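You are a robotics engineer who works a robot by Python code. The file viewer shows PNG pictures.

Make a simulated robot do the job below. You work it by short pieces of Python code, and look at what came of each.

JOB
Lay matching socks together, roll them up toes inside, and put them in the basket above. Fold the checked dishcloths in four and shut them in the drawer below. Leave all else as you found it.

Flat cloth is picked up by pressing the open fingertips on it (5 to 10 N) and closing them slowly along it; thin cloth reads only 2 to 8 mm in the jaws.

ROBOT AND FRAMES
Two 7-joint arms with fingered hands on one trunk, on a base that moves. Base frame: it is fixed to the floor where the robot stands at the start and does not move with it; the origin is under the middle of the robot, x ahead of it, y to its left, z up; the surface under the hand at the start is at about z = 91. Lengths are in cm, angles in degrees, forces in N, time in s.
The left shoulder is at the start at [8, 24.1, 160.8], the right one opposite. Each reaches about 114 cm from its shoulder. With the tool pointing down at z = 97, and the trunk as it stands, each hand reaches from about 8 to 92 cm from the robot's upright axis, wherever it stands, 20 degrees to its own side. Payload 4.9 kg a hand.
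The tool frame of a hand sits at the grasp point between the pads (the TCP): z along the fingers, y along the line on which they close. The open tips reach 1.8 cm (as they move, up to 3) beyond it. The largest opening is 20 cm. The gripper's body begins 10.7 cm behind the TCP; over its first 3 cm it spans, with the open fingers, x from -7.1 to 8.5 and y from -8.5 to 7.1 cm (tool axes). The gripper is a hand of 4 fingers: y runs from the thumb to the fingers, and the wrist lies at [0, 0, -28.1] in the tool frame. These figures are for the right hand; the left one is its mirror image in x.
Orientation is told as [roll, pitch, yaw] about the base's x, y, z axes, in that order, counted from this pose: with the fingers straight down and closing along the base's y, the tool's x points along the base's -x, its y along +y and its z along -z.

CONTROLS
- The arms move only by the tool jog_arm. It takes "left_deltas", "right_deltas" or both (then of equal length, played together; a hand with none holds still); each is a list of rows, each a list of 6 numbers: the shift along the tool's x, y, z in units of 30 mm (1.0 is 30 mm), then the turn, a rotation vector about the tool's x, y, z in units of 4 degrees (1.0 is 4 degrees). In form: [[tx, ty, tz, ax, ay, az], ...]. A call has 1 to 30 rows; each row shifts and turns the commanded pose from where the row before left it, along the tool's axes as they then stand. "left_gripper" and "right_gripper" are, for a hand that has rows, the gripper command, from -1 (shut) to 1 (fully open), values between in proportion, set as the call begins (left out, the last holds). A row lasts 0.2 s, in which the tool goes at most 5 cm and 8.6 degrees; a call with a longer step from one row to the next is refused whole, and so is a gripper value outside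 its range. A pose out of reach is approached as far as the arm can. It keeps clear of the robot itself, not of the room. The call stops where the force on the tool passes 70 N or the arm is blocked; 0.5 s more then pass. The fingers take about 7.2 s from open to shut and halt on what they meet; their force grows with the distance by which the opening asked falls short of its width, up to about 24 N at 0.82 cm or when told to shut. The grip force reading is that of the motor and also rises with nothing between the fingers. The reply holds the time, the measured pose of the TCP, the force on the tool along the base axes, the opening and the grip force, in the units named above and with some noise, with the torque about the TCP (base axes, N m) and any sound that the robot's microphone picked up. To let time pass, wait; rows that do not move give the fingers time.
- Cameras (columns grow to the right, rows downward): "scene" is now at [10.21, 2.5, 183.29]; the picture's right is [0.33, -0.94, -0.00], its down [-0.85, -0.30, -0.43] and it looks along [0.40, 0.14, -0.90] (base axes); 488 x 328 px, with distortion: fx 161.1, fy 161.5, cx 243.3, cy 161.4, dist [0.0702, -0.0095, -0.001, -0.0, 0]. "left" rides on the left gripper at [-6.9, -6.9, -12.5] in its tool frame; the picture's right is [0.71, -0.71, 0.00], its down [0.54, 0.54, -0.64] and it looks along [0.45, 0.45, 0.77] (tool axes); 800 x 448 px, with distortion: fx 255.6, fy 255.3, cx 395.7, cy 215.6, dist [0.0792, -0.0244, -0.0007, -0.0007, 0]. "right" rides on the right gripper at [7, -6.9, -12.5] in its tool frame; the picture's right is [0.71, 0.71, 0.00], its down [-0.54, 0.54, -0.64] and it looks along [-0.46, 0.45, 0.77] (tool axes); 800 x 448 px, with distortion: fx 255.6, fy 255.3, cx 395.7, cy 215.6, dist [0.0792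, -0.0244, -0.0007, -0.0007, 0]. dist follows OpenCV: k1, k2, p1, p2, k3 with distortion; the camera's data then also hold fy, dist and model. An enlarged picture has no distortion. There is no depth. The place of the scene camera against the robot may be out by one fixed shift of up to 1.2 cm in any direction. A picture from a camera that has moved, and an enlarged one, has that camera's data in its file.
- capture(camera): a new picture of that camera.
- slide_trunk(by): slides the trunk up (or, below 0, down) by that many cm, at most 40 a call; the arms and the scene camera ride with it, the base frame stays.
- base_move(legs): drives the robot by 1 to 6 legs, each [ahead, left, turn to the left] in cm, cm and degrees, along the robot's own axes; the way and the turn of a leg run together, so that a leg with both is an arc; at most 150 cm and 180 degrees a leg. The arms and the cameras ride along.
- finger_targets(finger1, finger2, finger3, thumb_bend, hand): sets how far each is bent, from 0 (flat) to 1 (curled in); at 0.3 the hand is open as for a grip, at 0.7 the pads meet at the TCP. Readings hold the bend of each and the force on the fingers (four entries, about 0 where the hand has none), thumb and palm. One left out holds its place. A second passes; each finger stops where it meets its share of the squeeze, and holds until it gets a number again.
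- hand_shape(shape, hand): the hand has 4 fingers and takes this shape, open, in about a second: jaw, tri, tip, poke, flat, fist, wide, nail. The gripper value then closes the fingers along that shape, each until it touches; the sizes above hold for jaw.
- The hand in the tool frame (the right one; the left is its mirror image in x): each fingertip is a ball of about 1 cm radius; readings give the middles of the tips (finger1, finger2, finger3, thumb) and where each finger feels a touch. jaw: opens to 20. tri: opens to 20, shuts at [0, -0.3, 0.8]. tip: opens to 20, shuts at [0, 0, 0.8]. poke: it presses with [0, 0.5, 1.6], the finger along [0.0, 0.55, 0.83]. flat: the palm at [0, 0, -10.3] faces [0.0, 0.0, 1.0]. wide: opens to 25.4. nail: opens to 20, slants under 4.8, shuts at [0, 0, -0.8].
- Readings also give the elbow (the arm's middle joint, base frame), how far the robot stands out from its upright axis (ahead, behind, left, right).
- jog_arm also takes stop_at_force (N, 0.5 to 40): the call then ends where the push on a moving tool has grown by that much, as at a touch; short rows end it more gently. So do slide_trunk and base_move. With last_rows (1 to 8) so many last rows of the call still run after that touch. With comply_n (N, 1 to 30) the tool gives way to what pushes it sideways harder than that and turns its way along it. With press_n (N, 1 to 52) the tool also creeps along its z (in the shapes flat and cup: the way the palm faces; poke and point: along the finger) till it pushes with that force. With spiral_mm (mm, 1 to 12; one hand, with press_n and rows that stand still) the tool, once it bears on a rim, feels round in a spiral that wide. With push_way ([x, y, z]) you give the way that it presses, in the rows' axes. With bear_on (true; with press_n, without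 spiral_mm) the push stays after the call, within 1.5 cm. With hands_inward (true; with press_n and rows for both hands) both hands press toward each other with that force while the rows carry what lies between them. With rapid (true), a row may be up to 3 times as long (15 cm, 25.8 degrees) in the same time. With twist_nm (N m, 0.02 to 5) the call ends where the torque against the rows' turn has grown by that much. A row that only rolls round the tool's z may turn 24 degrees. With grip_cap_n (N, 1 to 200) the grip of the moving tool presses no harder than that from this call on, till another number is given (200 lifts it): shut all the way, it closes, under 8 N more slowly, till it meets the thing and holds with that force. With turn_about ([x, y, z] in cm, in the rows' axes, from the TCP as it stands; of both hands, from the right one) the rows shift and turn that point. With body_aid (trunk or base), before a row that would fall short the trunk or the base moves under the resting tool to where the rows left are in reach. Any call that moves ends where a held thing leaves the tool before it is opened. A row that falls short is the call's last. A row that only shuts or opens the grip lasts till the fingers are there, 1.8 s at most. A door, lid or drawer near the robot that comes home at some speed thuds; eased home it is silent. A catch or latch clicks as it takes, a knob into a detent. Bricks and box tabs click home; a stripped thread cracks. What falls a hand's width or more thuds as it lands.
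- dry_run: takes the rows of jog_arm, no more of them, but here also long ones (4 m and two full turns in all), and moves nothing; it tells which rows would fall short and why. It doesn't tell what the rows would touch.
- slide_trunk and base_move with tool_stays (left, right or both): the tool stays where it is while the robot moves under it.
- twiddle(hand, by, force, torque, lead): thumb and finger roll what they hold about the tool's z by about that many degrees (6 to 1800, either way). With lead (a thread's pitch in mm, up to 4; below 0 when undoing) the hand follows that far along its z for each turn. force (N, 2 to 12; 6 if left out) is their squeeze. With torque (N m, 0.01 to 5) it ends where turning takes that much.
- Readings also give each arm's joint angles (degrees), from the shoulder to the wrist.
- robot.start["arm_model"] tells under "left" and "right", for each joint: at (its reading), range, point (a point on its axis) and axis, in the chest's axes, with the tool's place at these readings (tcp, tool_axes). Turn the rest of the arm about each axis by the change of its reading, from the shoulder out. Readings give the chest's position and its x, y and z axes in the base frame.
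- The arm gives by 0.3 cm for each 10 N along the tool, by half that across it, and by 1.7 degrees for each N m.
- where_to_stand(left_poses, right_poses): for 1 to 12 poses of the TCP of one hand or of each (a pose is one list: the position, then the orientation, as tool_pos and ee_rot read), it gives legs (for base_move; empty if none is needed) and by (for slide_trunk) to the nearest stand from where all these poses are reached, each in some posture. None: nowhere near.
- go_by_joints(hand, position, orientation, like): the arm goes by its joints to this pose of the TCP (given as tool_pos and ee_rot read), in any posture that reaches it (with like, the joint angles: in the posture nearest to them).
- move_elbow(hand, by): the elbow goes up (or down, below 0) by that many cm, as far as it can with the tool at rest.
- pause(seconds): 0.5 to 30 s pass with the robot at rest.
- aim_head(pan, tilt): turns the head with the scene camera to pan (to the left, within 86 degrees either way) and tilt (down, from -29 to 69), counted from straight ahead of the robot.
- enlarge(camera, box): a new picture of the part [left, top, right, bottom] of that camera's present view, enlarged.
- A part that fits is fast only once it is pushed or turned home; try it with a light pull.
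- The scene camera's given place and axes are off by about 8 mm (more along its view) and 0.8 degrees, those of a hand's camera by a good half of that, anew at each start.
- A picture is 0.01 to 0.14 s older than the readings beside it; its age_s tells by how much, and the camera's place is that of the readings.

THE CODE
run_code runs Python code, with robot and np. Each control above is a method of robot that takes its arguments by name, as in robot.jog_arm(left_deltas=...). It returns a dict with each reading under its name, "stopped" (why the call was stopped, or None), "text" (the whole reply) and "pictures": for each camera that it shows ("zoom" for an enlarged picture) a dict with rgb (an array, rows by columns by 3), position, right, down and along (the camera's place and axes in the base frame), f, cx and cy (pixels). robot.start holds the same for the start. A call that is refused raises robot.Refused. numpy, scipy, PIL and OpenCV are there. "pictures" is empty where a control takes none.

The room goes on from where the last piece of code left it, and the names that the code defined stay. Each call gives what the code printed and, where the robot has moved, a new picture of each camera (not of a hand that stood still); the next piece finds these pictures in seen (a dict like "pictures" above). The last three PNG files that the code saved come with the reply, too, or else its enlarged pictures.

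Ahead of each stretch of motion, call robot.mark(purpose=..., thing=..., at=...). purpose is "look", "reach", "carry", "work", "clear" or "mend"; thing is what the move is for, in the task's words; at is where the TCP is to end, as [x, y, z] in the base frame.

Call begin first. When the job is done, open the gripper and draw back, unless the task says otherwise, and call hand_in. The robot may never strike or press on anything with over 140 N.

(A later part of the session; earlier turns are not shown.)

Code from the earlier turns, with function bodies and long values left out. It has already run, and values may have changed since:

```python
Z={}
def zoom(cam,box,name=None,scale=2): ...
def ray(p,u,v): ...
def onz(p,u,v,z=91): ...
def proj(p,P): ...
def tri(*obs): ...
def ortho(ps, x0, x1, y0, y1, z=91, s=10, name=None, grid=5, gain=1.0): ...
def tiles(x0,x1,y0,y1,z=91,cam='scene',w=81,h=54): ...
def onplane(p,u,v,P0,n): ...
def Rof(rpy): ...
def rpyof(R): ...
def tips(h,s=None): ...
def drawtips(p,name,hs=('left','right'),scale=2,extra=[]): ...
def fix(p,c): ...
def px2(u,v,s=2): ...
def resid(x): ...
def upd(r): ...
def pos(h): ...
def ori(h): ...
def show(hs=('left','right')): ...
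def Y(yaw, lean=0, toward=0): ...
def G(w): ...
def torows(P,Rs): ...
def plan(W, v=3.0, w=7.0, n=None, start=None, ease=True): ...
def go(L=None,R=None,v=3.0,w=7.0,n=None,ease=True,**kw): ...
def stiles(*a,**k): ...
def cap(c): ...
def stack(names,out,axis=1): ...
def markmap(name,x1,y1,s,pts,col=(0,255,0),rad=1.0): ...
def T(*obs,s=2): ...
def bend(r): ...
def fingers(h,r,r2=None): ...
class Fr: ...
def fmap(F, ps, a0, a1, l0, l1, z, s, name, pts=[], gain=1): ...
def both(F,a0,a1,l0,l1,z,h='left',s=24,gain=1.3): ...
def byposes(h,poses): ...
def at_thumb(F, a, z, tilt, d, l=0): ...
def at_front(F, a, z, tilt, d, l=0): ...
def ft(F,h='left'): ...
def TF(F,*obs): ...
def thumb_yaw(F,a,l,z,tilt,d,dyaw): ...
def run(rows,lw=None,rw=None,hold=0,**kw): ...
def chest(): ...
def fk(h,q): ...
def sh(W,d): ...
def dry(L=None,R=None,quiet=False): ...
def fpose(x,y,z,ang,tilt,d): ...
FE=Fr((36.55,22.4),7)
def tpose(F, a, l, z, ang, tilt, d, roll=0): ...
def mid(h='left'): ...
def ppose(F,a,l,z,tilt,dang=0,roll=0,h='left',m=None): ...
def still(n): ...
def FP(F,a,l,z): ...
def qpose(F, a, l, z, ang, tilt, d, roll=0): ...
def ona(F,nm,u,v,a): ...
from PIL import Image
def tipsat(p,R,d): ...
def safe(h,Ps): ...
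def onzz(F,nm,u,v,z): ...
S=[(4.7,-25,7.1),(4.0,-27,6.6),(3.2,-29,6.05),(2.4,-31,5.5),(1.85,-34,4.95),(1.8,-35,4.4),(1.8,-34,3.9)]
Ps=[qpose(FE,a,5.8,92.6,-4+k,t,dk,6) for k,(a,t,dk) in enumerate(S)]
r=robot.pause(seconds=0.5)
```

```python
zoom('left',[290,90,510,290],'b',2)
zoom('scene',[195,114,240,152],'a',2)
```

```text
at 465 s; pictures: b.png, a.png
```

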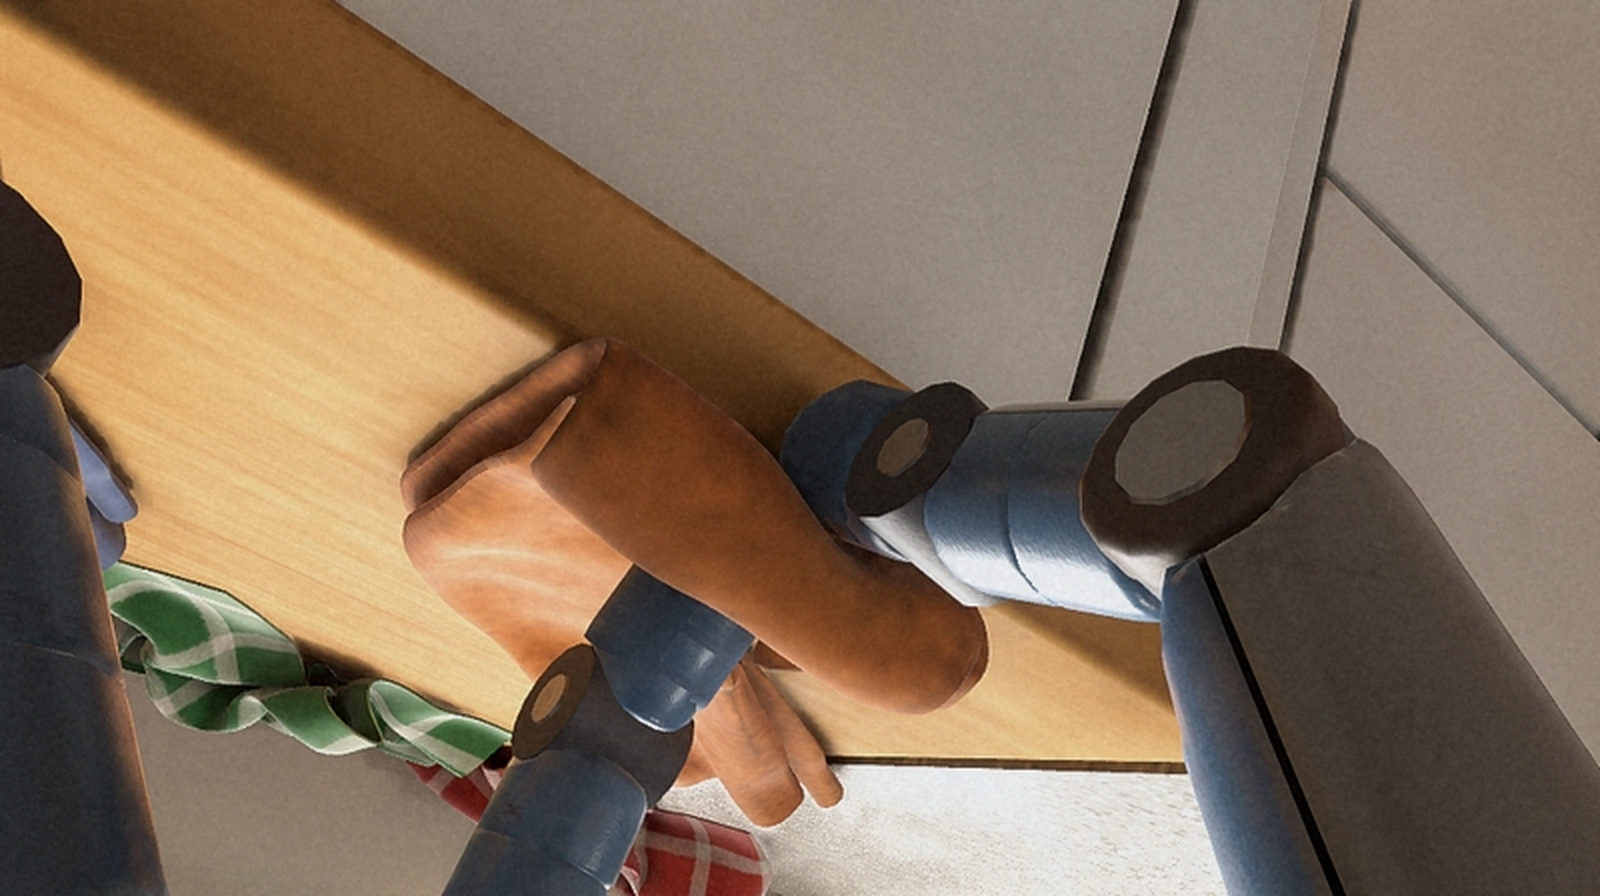

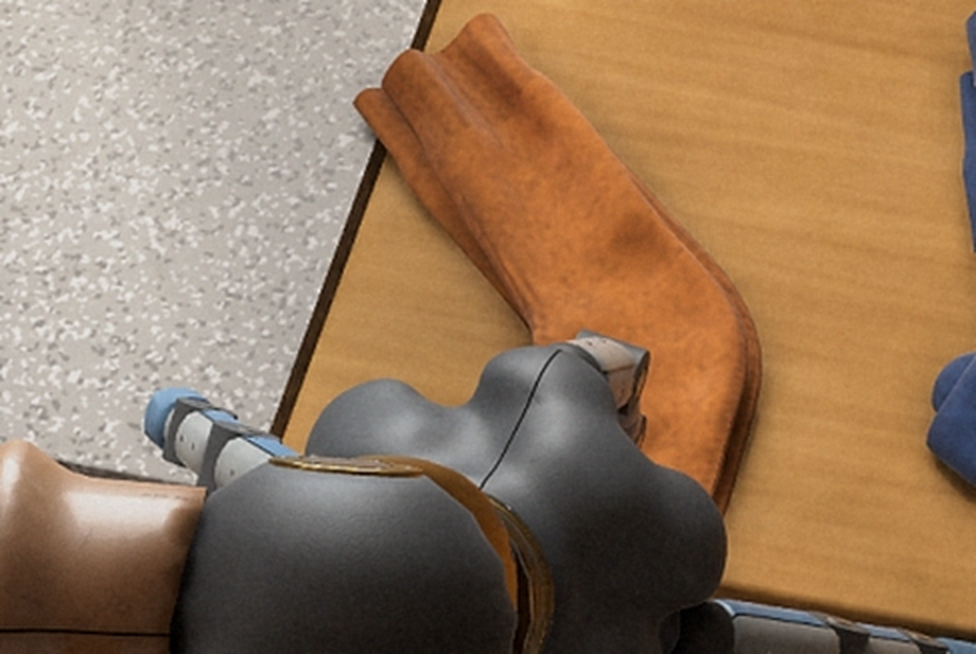

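```python
m=np.array([0.02,-1.35,0.48])
Ps=[ppose(FE,a,6.1,z,t,-5,ro,m=m) for a,z,t,ro in [(-1.15,91.4,-26,5),(-1.08,91.95,-19,4),(-0.85,92.4,-12,3)]]
r=run(safe('left',Ps)); show(['left']); ft(FE)
r=robot.finger_targets(hand='left',finger1=0,finger3=0,finger2=0.73,thumb_bend=0.73); upd(r); show(['left']); ft(FE)
zoom('left',[290,90,510,290],'b',2)
zoom('scene',[195,114,240,152],'a',2)
```

```text
max step 0.4629236601227714 7.79974372881831
t 466.2 stopped None
  left p [36.17, 28.31, 92.99] rpy [11.6, 2.9, -88.3] F [-0.1, -1.4, 0.5] w 1.88 g 2.7 ff [0.0, 0.0, 0.1, 0.0, 0.0, 0.1]
     j [71.5, 66.7, -123.1, 124.2, 39.3, -76.8, 67.6] elb [9.3, 61.1, 131.1] tips [[-12.85, 0.06, 0.13], [0.11, 1.47, 0.5], [12.1, -0.01, 0.4], [-0.02, -1.35, 0.58]]
front,rear: [array([ 1.89,  5.89, 92.8 ]), array([-0.86,  6.05, 92.15])]
t 467.5 stopped None
  left p [36.17, 28.27, 93.08] rpy [11.8, 2.9, -88.3] F [-0.9, -1.5, 2.2] w 12.01 g 0.0 ff [0.0, 0.0, 0.0, 0.0, 0.0, 0.0]
     j [71.5, 66.7, -123.0, 124.3, 39.2, -76.9, 67.7] elb [9.4, 61.1, 131.1] tips [[-13.42, 0.06, -0.5], [-0.04, 1.71, 0.81], [13.47, -0.01, -0.55], [0.0, -0.87, 0.72]]
front,rear: [array([ 2.17,  5.69, 92.64]), array([-0.36,  5.98, 92.2 ])]
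at 468 s; pictures: scene, left, b.png, a.png
```

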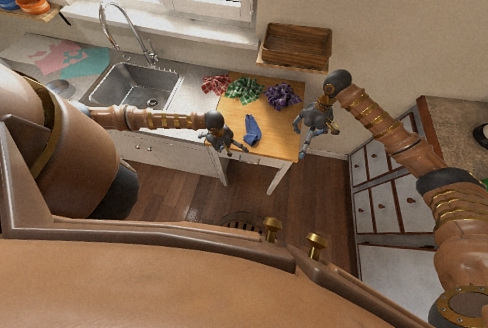

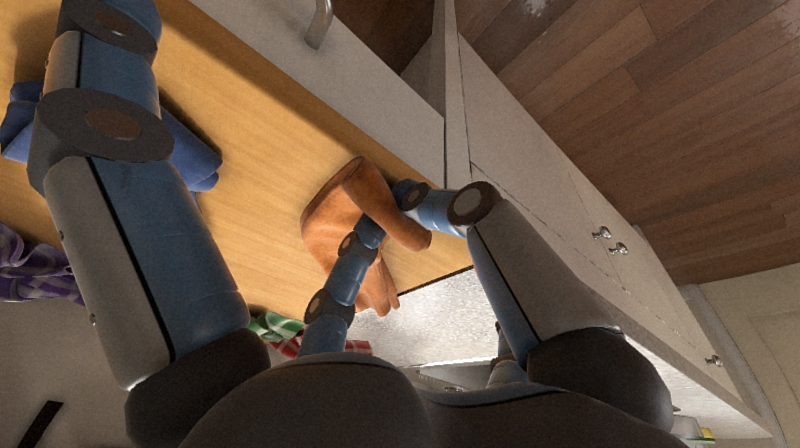

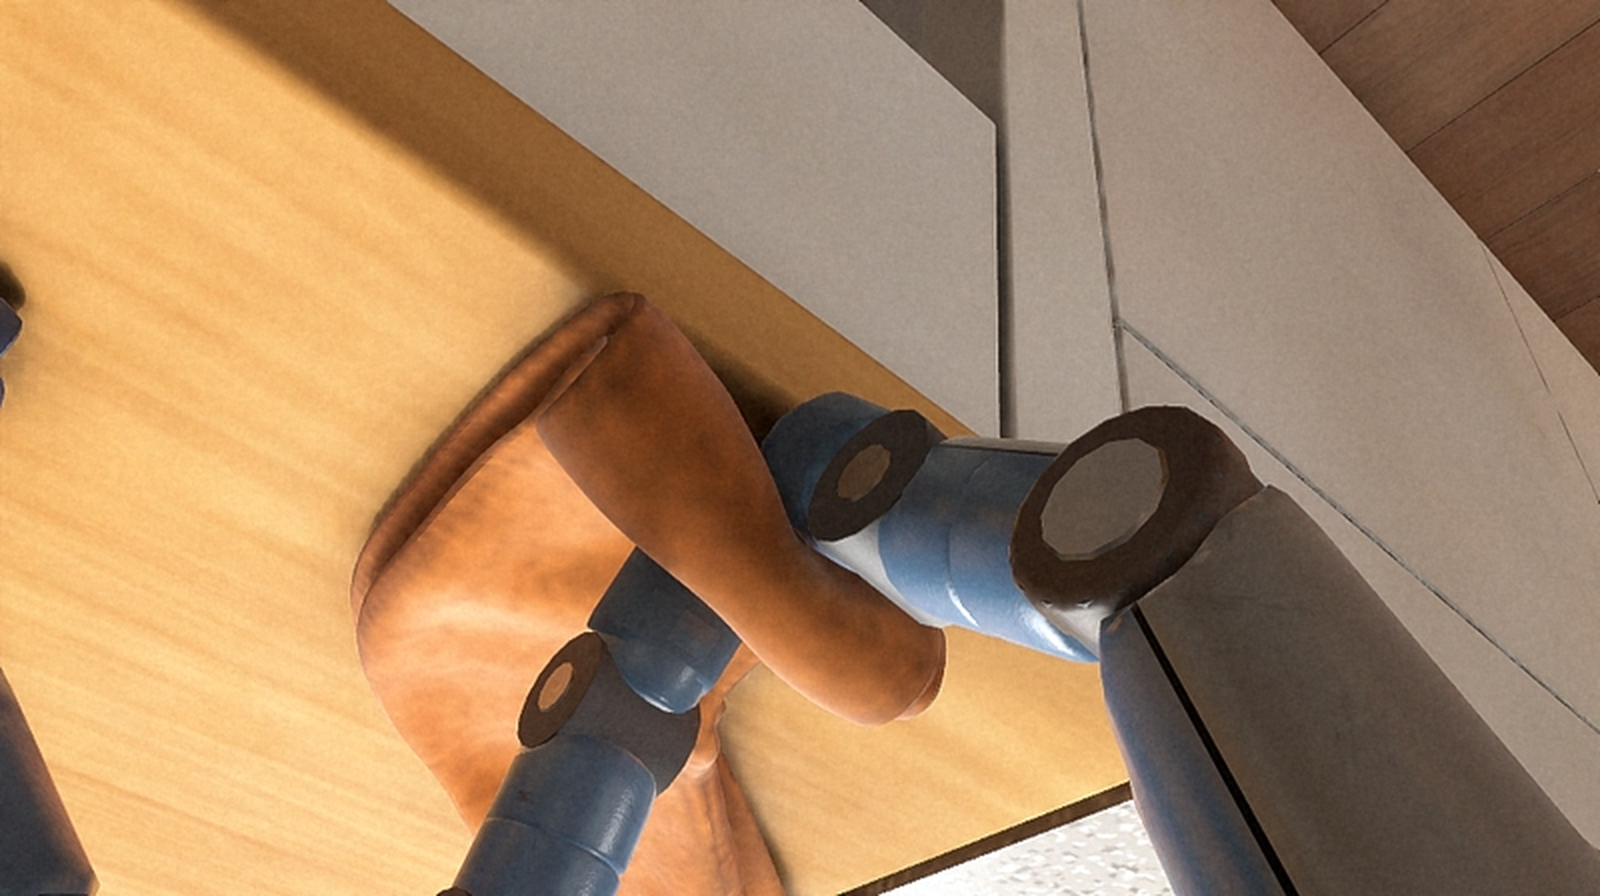

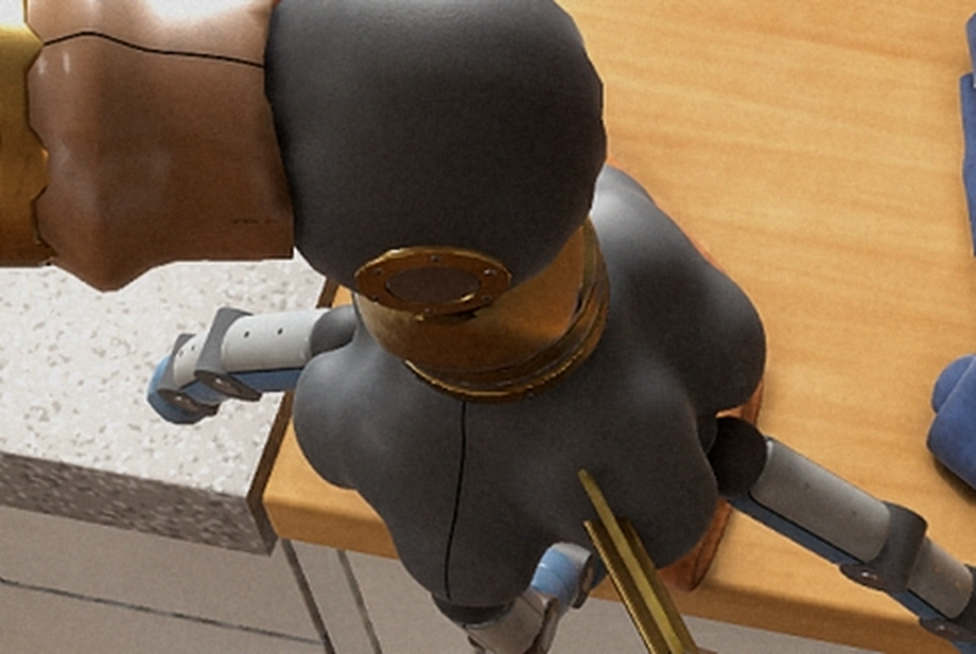

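```python
W=[ppose(FE,1.0,5.85,94.0,0,-4,2),ppose(FE,2.3,6.0,95.0,16,-2,1),ppose(FE,4.1,6.15,95.15,32,1,0),ppose(FE,5.7,6.3,94.6,47,3,0)]
robot.mark(purpose='work',thing='orange socks: second turn',at=[float(x) for x in W[-1][0]])
if dry(L=W):
    r=go(L=W,v=1.0,w=6.5); show(['left']); ft(FE); print([FE.of(t).round(1) for t in tips('left')])
zoom('left',[290,90,510,290],'b',2)
zoom('scene',[195,114,240,152],'a',2)
```

```text
every row is in reach
t 470.7 stopped None
  left p [41.73, 29.46, 95.4] rpy [-46.9, 0.1, -79.7] F [0.1, 0.8, 1.5] w 12.43 g 0.0 ff [0.1, 0.0, 0.1, 0.0, 0.0, 0.0]
     j [41.3, 65.7, -103.7, 63.6, 101.2, -105.4, 37.3] elb [26.3, 47.7, 131.6] tips [[-13.78, -0.08, -0.92], [0.01, 1.76, 0.9], [14.07, 0.0, -1.06], [0.0, -0.8, 0.75]]
front,rear: [array([ 6.55,  6.42, 93.5 ]), array([ 4.91,  6.31, 95.47])]
[array([ 7.4, -7.3, 96.1]), array([ 6.5,  6.4, 93.5]), array([ 6. , 20.5, 96.1]), array([ 4.9,  6.3, 95.5])]
at 471 s; pictures: scene, left, b.png, a.png
```

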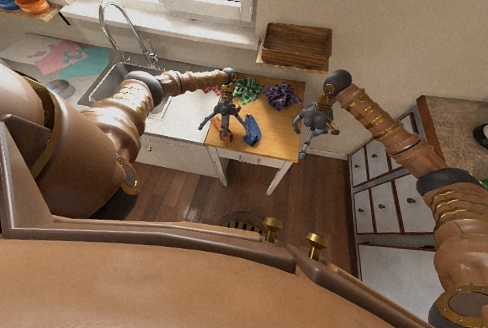

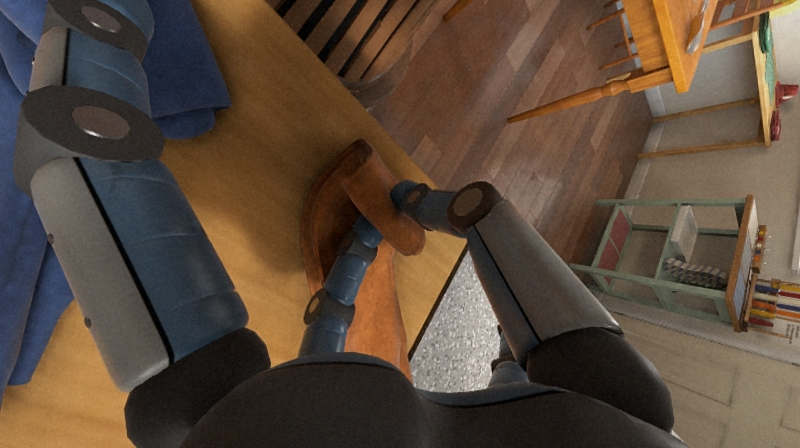

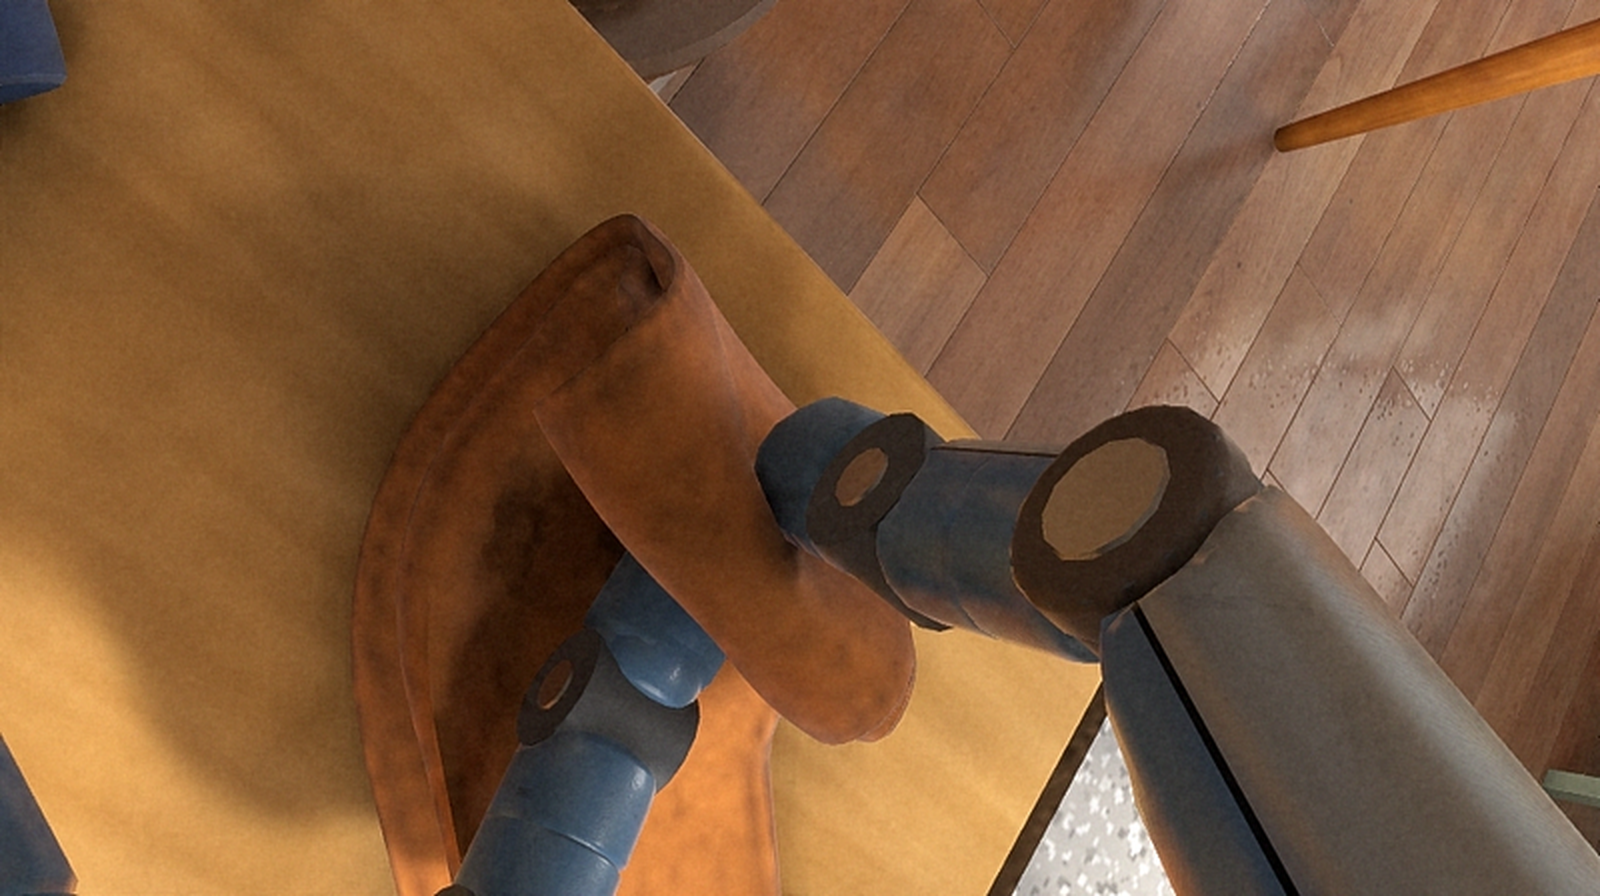

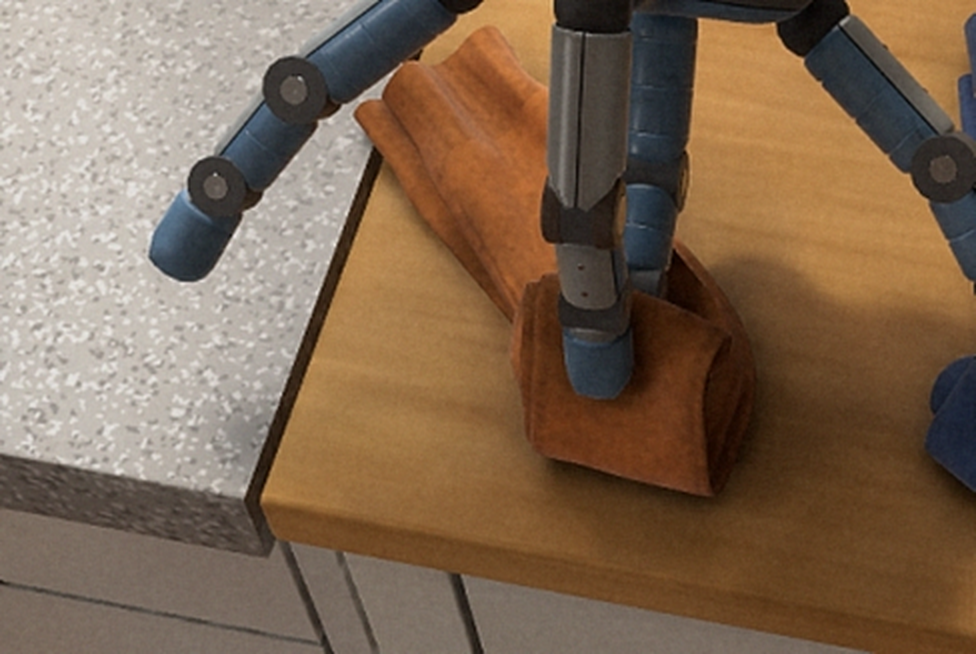

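```python
S=[(5.0,95.35,40,3.0),(5.05,95.05,32,3.4),(5.1,94.65,24,3.4),(5.15,94.2,16,3.4),(5.2,93.7,8,3.4),(5.2,93.25,0,3.4),(5.2,92.95,-7,3.4)]
Ps=[tpose(FE,a,6.3,z,10-k*0.5,t,dk,0) for k,(a,z,t,dk) in enumerate(S)]
robot.mark(purpose='work',thing='orange socks: press the roll down',at=[float(x) for x in Ps[-1][0]])
r=run(safe('left',Ps),lw=1.5); show(['left']); ft(FE)
zoom('left',[290,90,510,290],'b',2)
zoom('scene',[195,114,240,152],'a',2)
```

```text
max step 0.7718701927979805 8.015584427282484
t 472.6 stopped None
  left p [42.47, 29.52, 93.92] rpy [6.8, 0.0, -82.8] F [0.5, -1.0, 1.6] w 1.5 g 3.5 ff [0.0, 0.0, 0.1, 0.1, 0.1, 0.0]
     j [65.3, 70.1, -116.0, 113.8, 53.9, -73.2, 65.8] elb [14.0, 60.2, 133.9] tips [[-12.41, 0.01, 0.33], [-0.05, 1.21, 0.54], [12.51, -0.03, 0.07], [-0.06, -1.48, 0.6]]
front,rear: [array([ 8.01,  6.3 , 93.53]), array([ 5.35,  6.28, 93.15])]
at 474 s; pictures: scene, left, b.png, a.png
```

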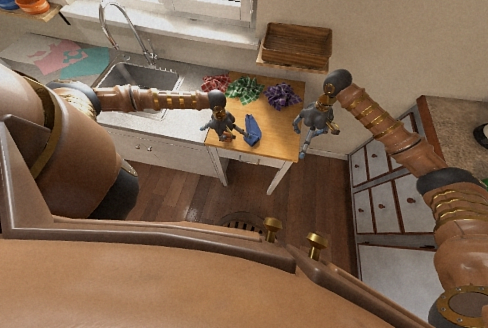

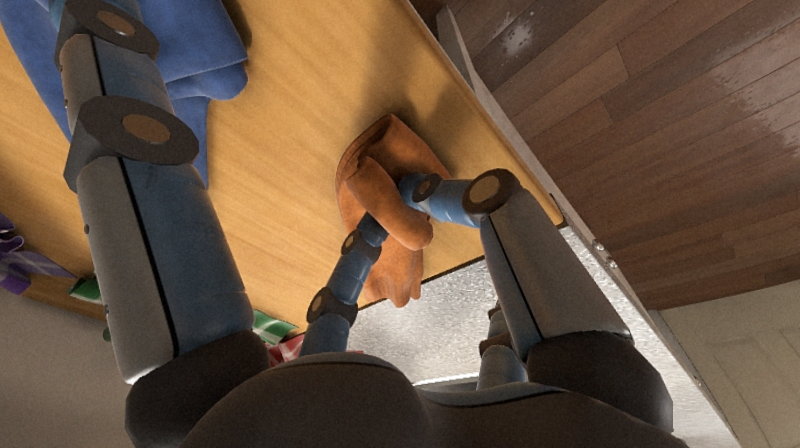

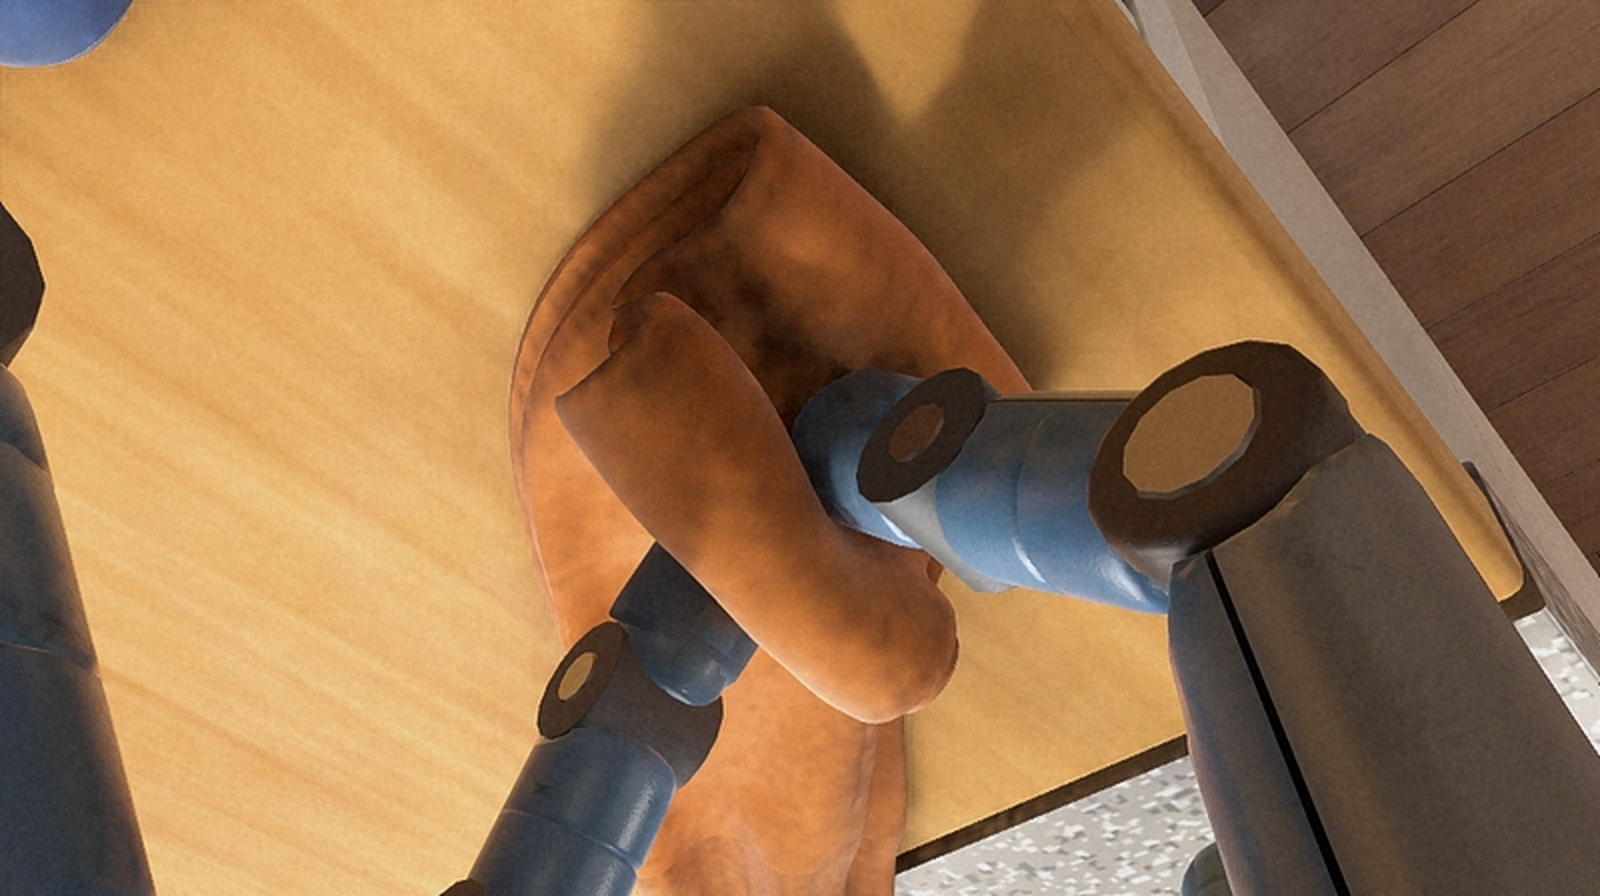

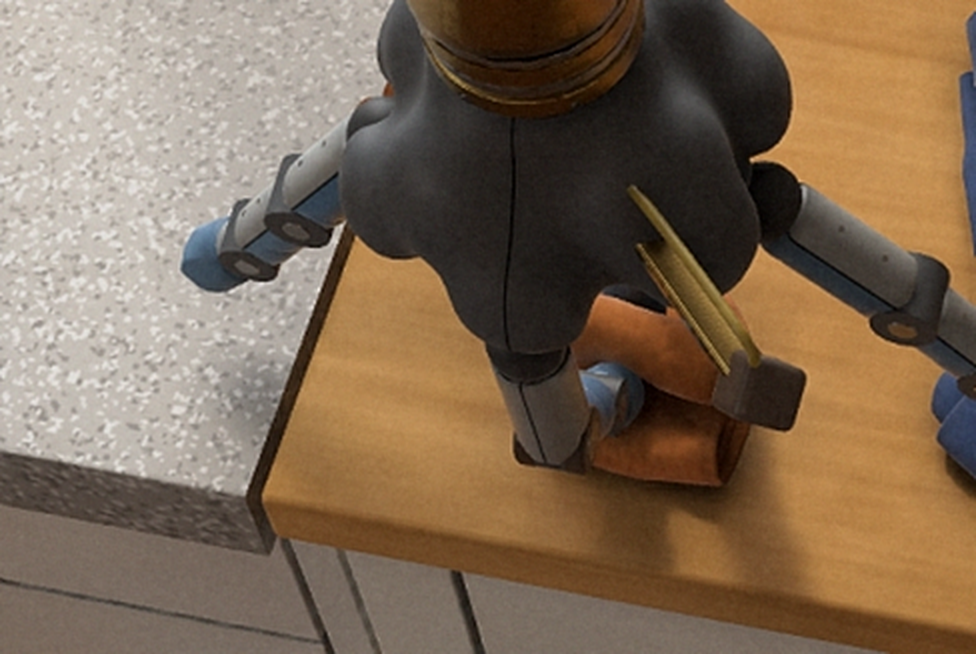

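```python
m=np.array([-0.06,-1.48,0.6])
r=run(safe('left',[ppose(FE,5.35,6.28,92.85,-9,0,0,m=m)]))
r=robot.finger_targets(hand='left',finger1=0,finger3=0,finger2=bend(4.2),thumb_bend=bend(1.5)); upd(r); show(['left']); ft(FE)
zoom('left',[290,90,510,290],'b',2)
zoom('scene',[195,114,240,152],'a',2)
```

```text
max step 0.2472602285671362 2.2090710910660776
t 475.8 stopped None
  left p [42.43, 29.47, 93.8] rpy [9.1, 0.1, -83.5] F [-0.8, -0.5, 4.3] w 11.93 g 0.0 ff [0.0, 0.0, 0.0, 0.1, 0.0, 0.0]
     j [66.2, 69.8, -116.9, 115.2, 50.6, -72.5, 66.6] elb [13.4, 60.4, 133.6] tips [[-13.26, 0.01, -0.25], [0.04, 2.1, 0.88], [13.22, 0.07, -0.16], [0.05, -1.44, 0.66]]
front,rear: [array([ 8.91,  6.32, 93.26]), array([ 5.38,  6.36, 92.92])]
at 476 s; pictures: scene, left, b.png, a.png
```

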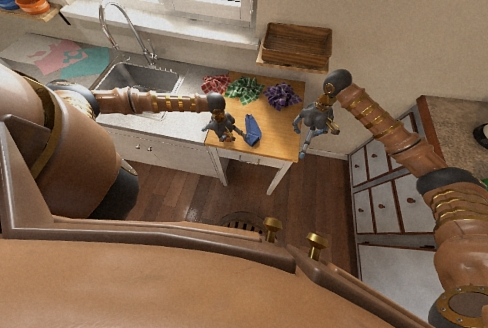

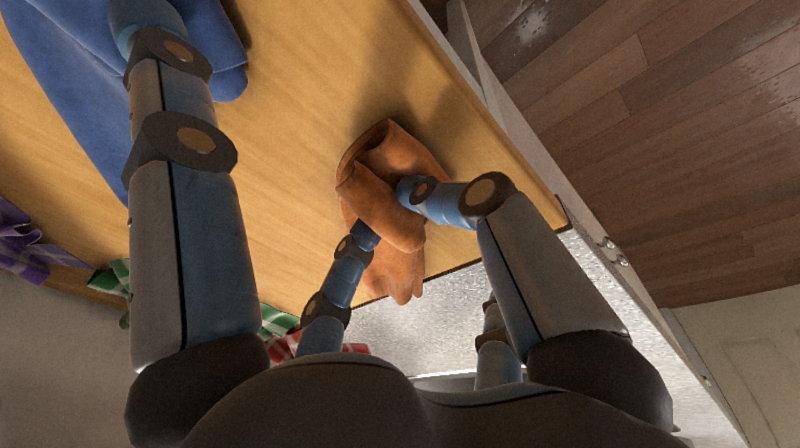

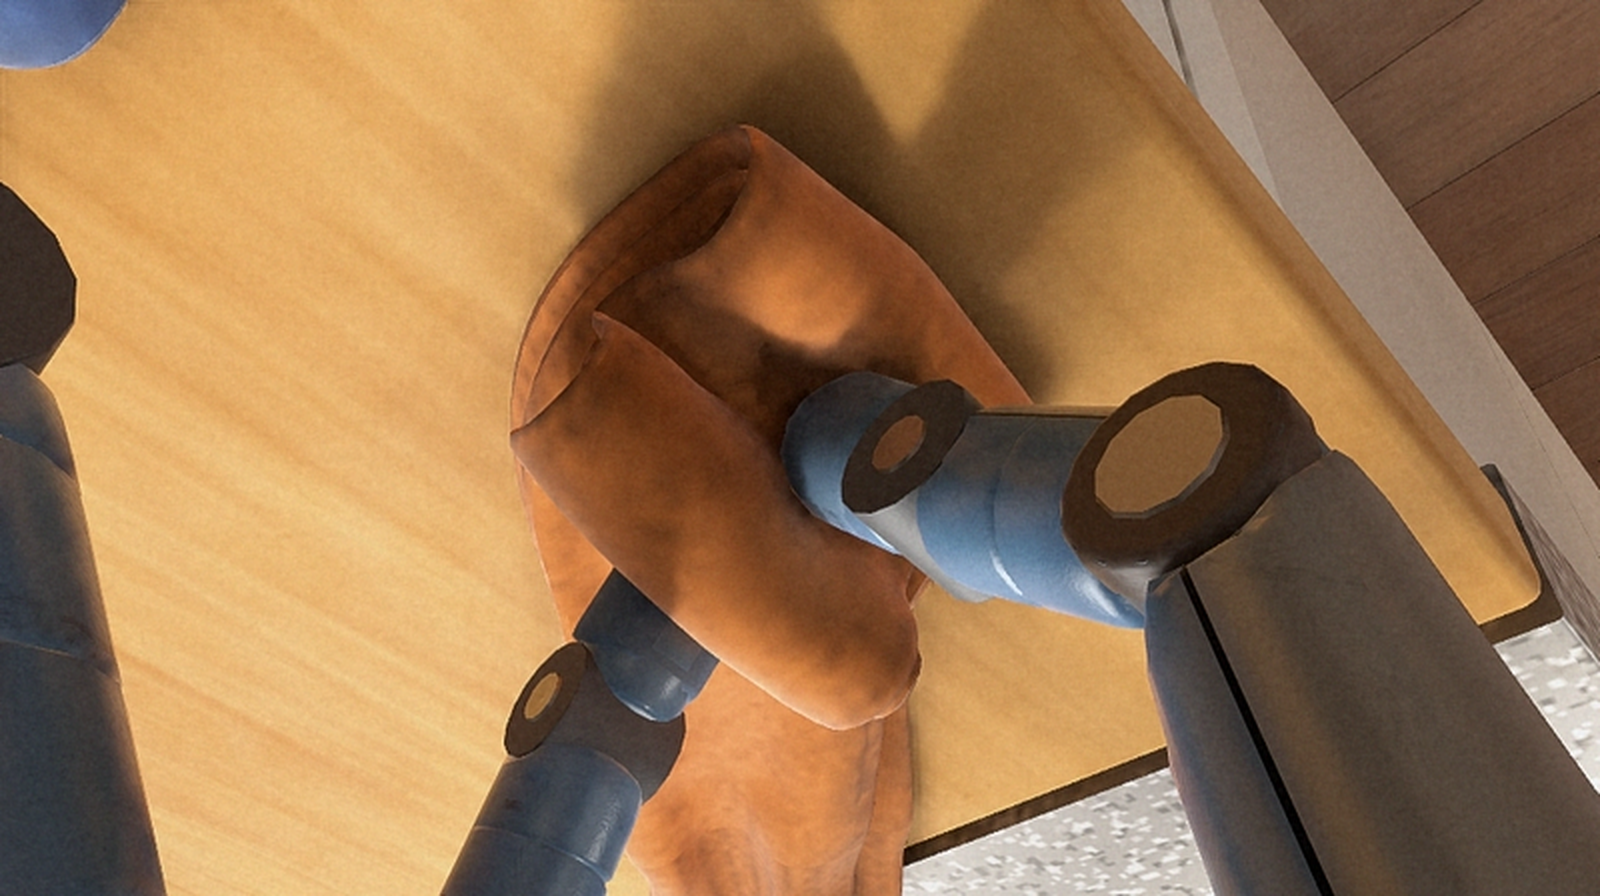

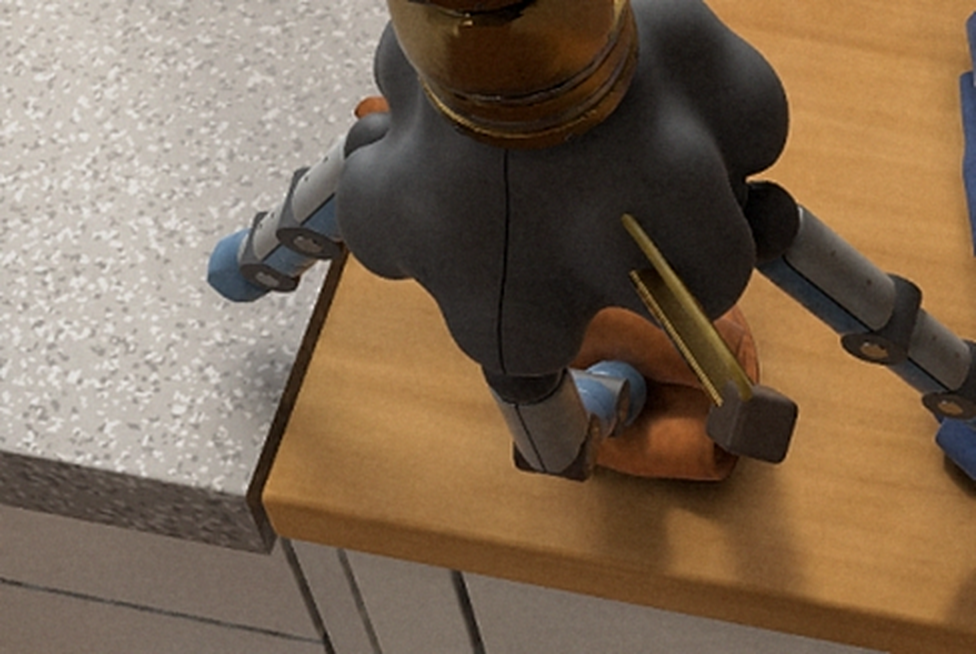

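```python
r=robot.pause(seconds=2.0); upd(r); show(['left']); ft(FE)
zoom('left',[290,90,510,290],'b',2)
zoom('scene',[195,114,240,152],'a',2)
```

```text
t 477.9 stopped None
  left p [42.43, 29.47, 93.81] rpy [9.1, 0.1, -83.5] F [-0.6, -0.3, 4.1] w 11.48 g 0.1 ff [0.0, 0.0, 0.1, 0.1, 0.0, 0.0]
     j [66.2, 69.8, -116.9, 115.3, 50.6, -72.5, 66.6] elb [13.4, 60.4, 133.6] tips [[-12.9, 0.03, -0.05], [0.0, 3.34, 0.95], [12.83, 0.0, 0.2], [0.05, -1.44, 0.66]]
front,rear: [array([10.15,  6.27, 93.4 ]), array([ 5.38,  6.36, 92.93])]
at 478 s; pictures: scene, left, b.png, a.png
```

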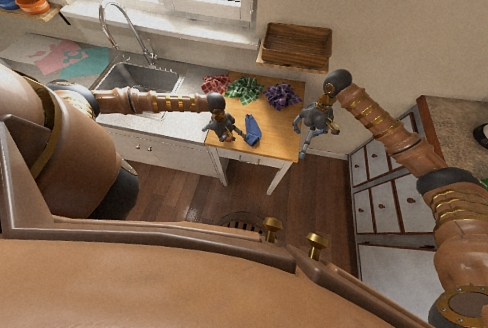

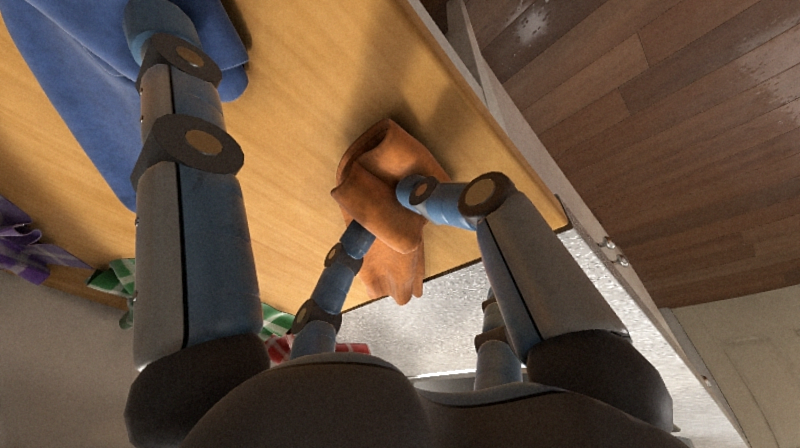

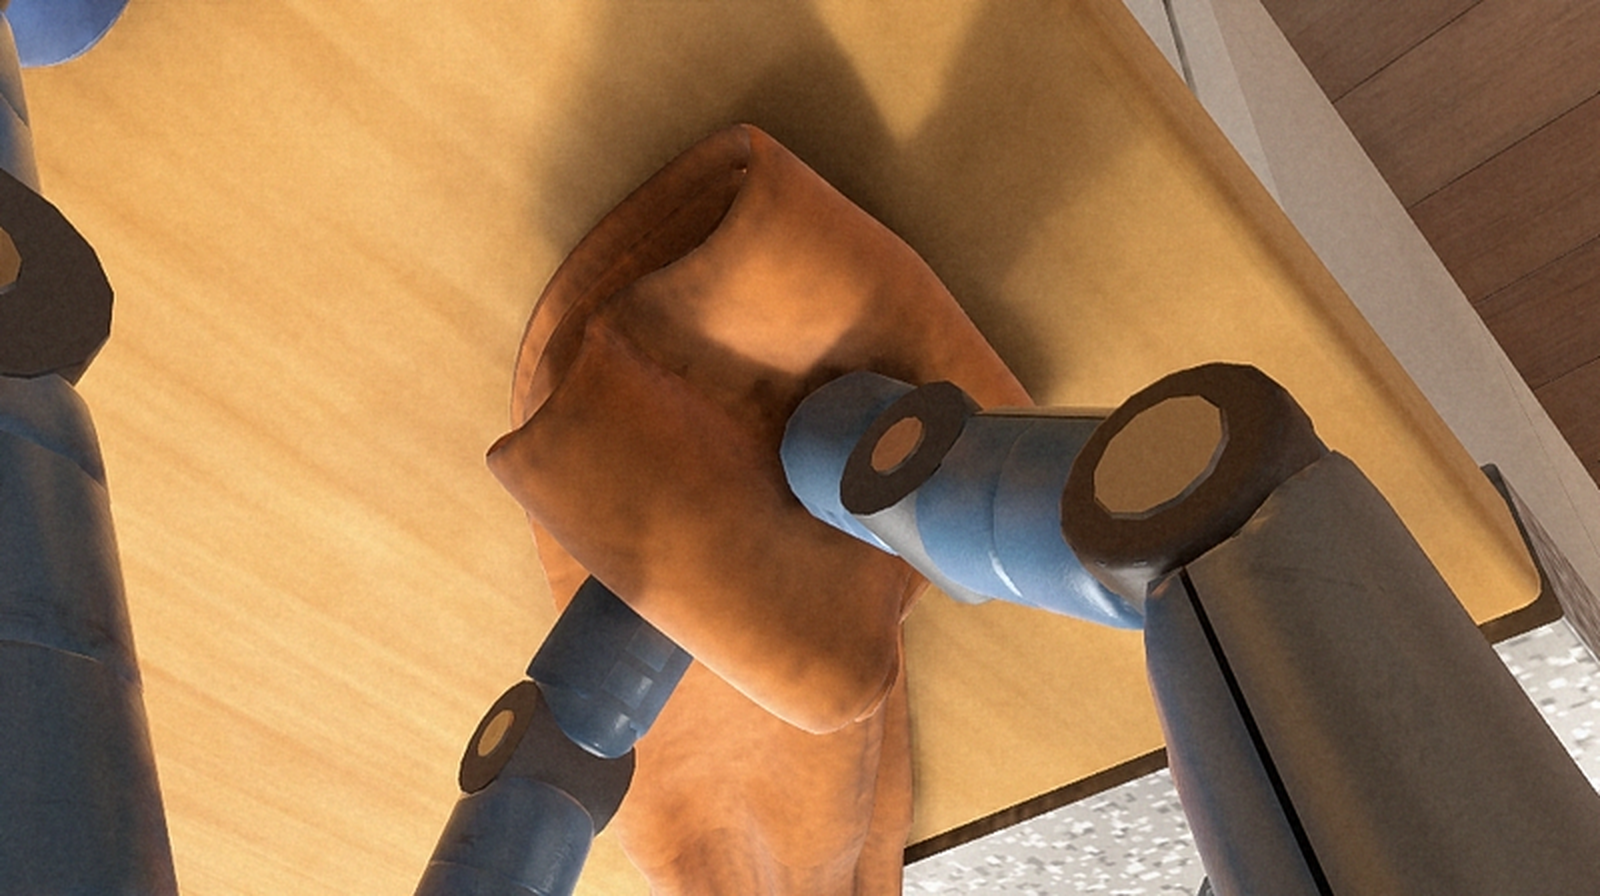

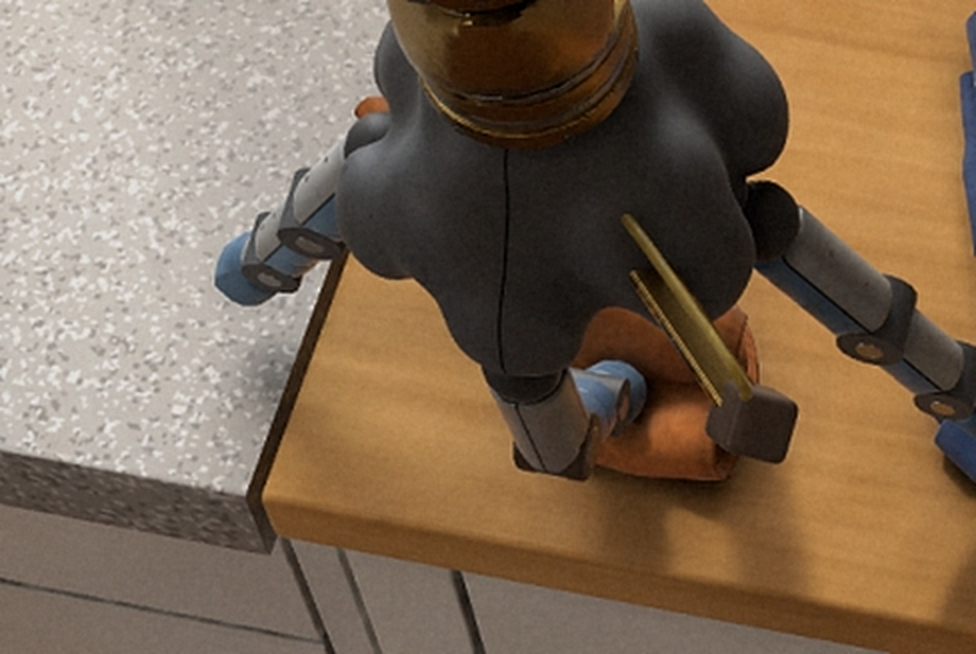

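```python
p=cap('right'); uv=proj(p,FP(FE,6,5,93)[None,:])[0]; print(uv,p['position'])
Image.fromarray(p['rgb']).save('r.png')
u,v=uv
if 30<u<770 and 20<v<430: zoom('right',[int(u-60),int(v-40),int(u+60),int(v+40)],'c',2)
```

```text
[634.11 282.5 ] [ 43.37 -18.81 116.46]
at 478 s; pictures: r.png, c.png
```

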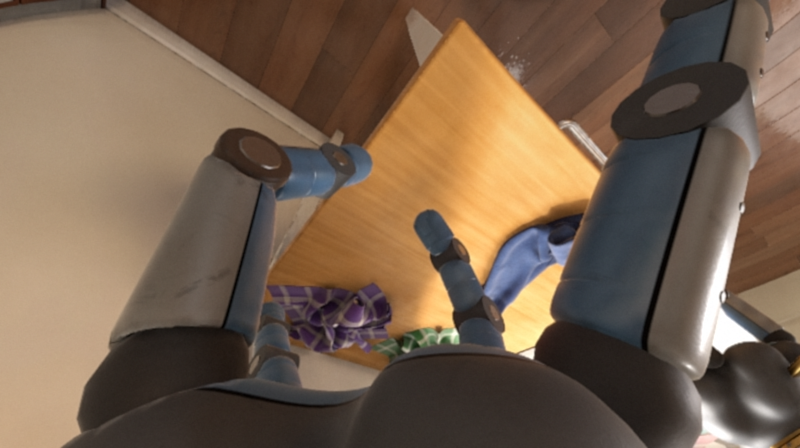

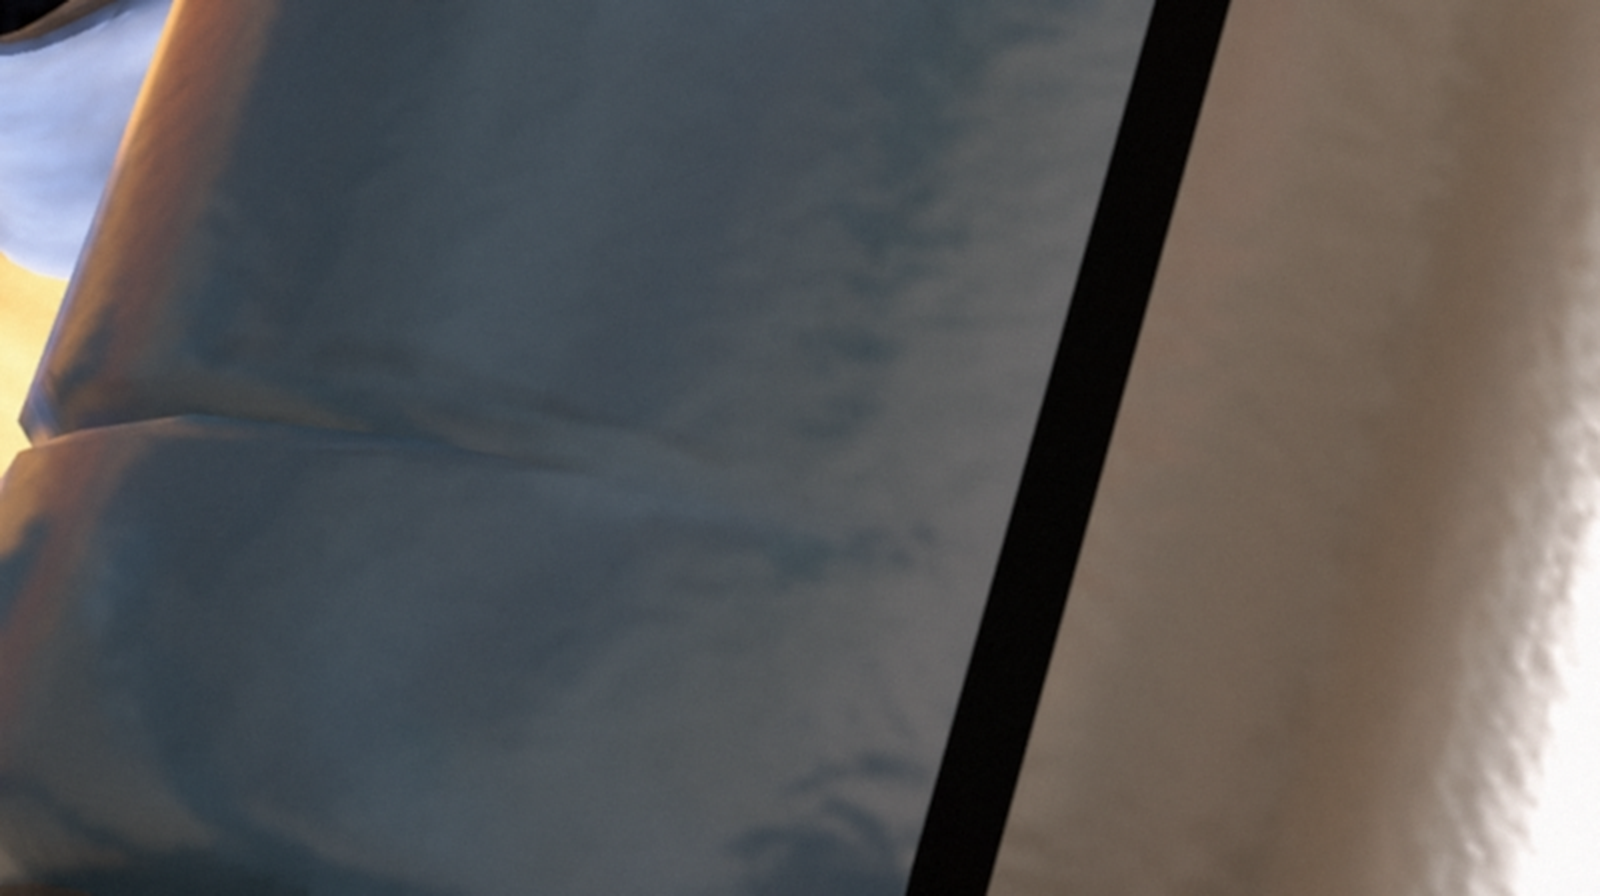

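```python
m=np.array([0.05,-1.44,0.66])
robot.mark(purpose='work',thing='orange socks: tuck the toe inside',at=[float(x) for x in ppose(FE,5.38,6.36,92.92,0,0,0,m=m)[0]])
r=go(L=[ppose(FE,5.45,6.36,92.92,-1,0,0,m=m)],n=5,ease=False); show(['left']); ft(FE)
zoom('left',[290,90,510,290],'b',2)
zoom('scene',[195,114,240,152],'a',2)
```

```text
STOPPED: stopped in row 5 (left hand): the held thing left the tool; the commanded pose is now the measured one
t 479.9 stopped stopped in row 5 (left hand): the held thing left the tool; the commanded pose is now the measured one
  left p [42.66, 29.48, 93.7] rpy [0.9, -0.2, -82.9] F [-0.8, -0.9, 2.6] w 11.61 g 0.0 ff [0.0, 0.0, 0.0, 0.0, 0.0, 0.0]
     j [62.8, 70.7, -114.2, 109.5, 61.9, -74.5, 61.8] elb [15.7, 59.4, 134.4] tips [[-12.99, 0.0, 0.06], [-0.12, 4.22, 0.83], [13.02, 0.02, 0.0], [-0.02, -1.33, 0.62]]
front,rear: [array([11.16,  6.17, 92.94]), array([ 5.61,  6.26, 93.06])]
at 480 s; pictures: scene, left, b.png, a.png
```

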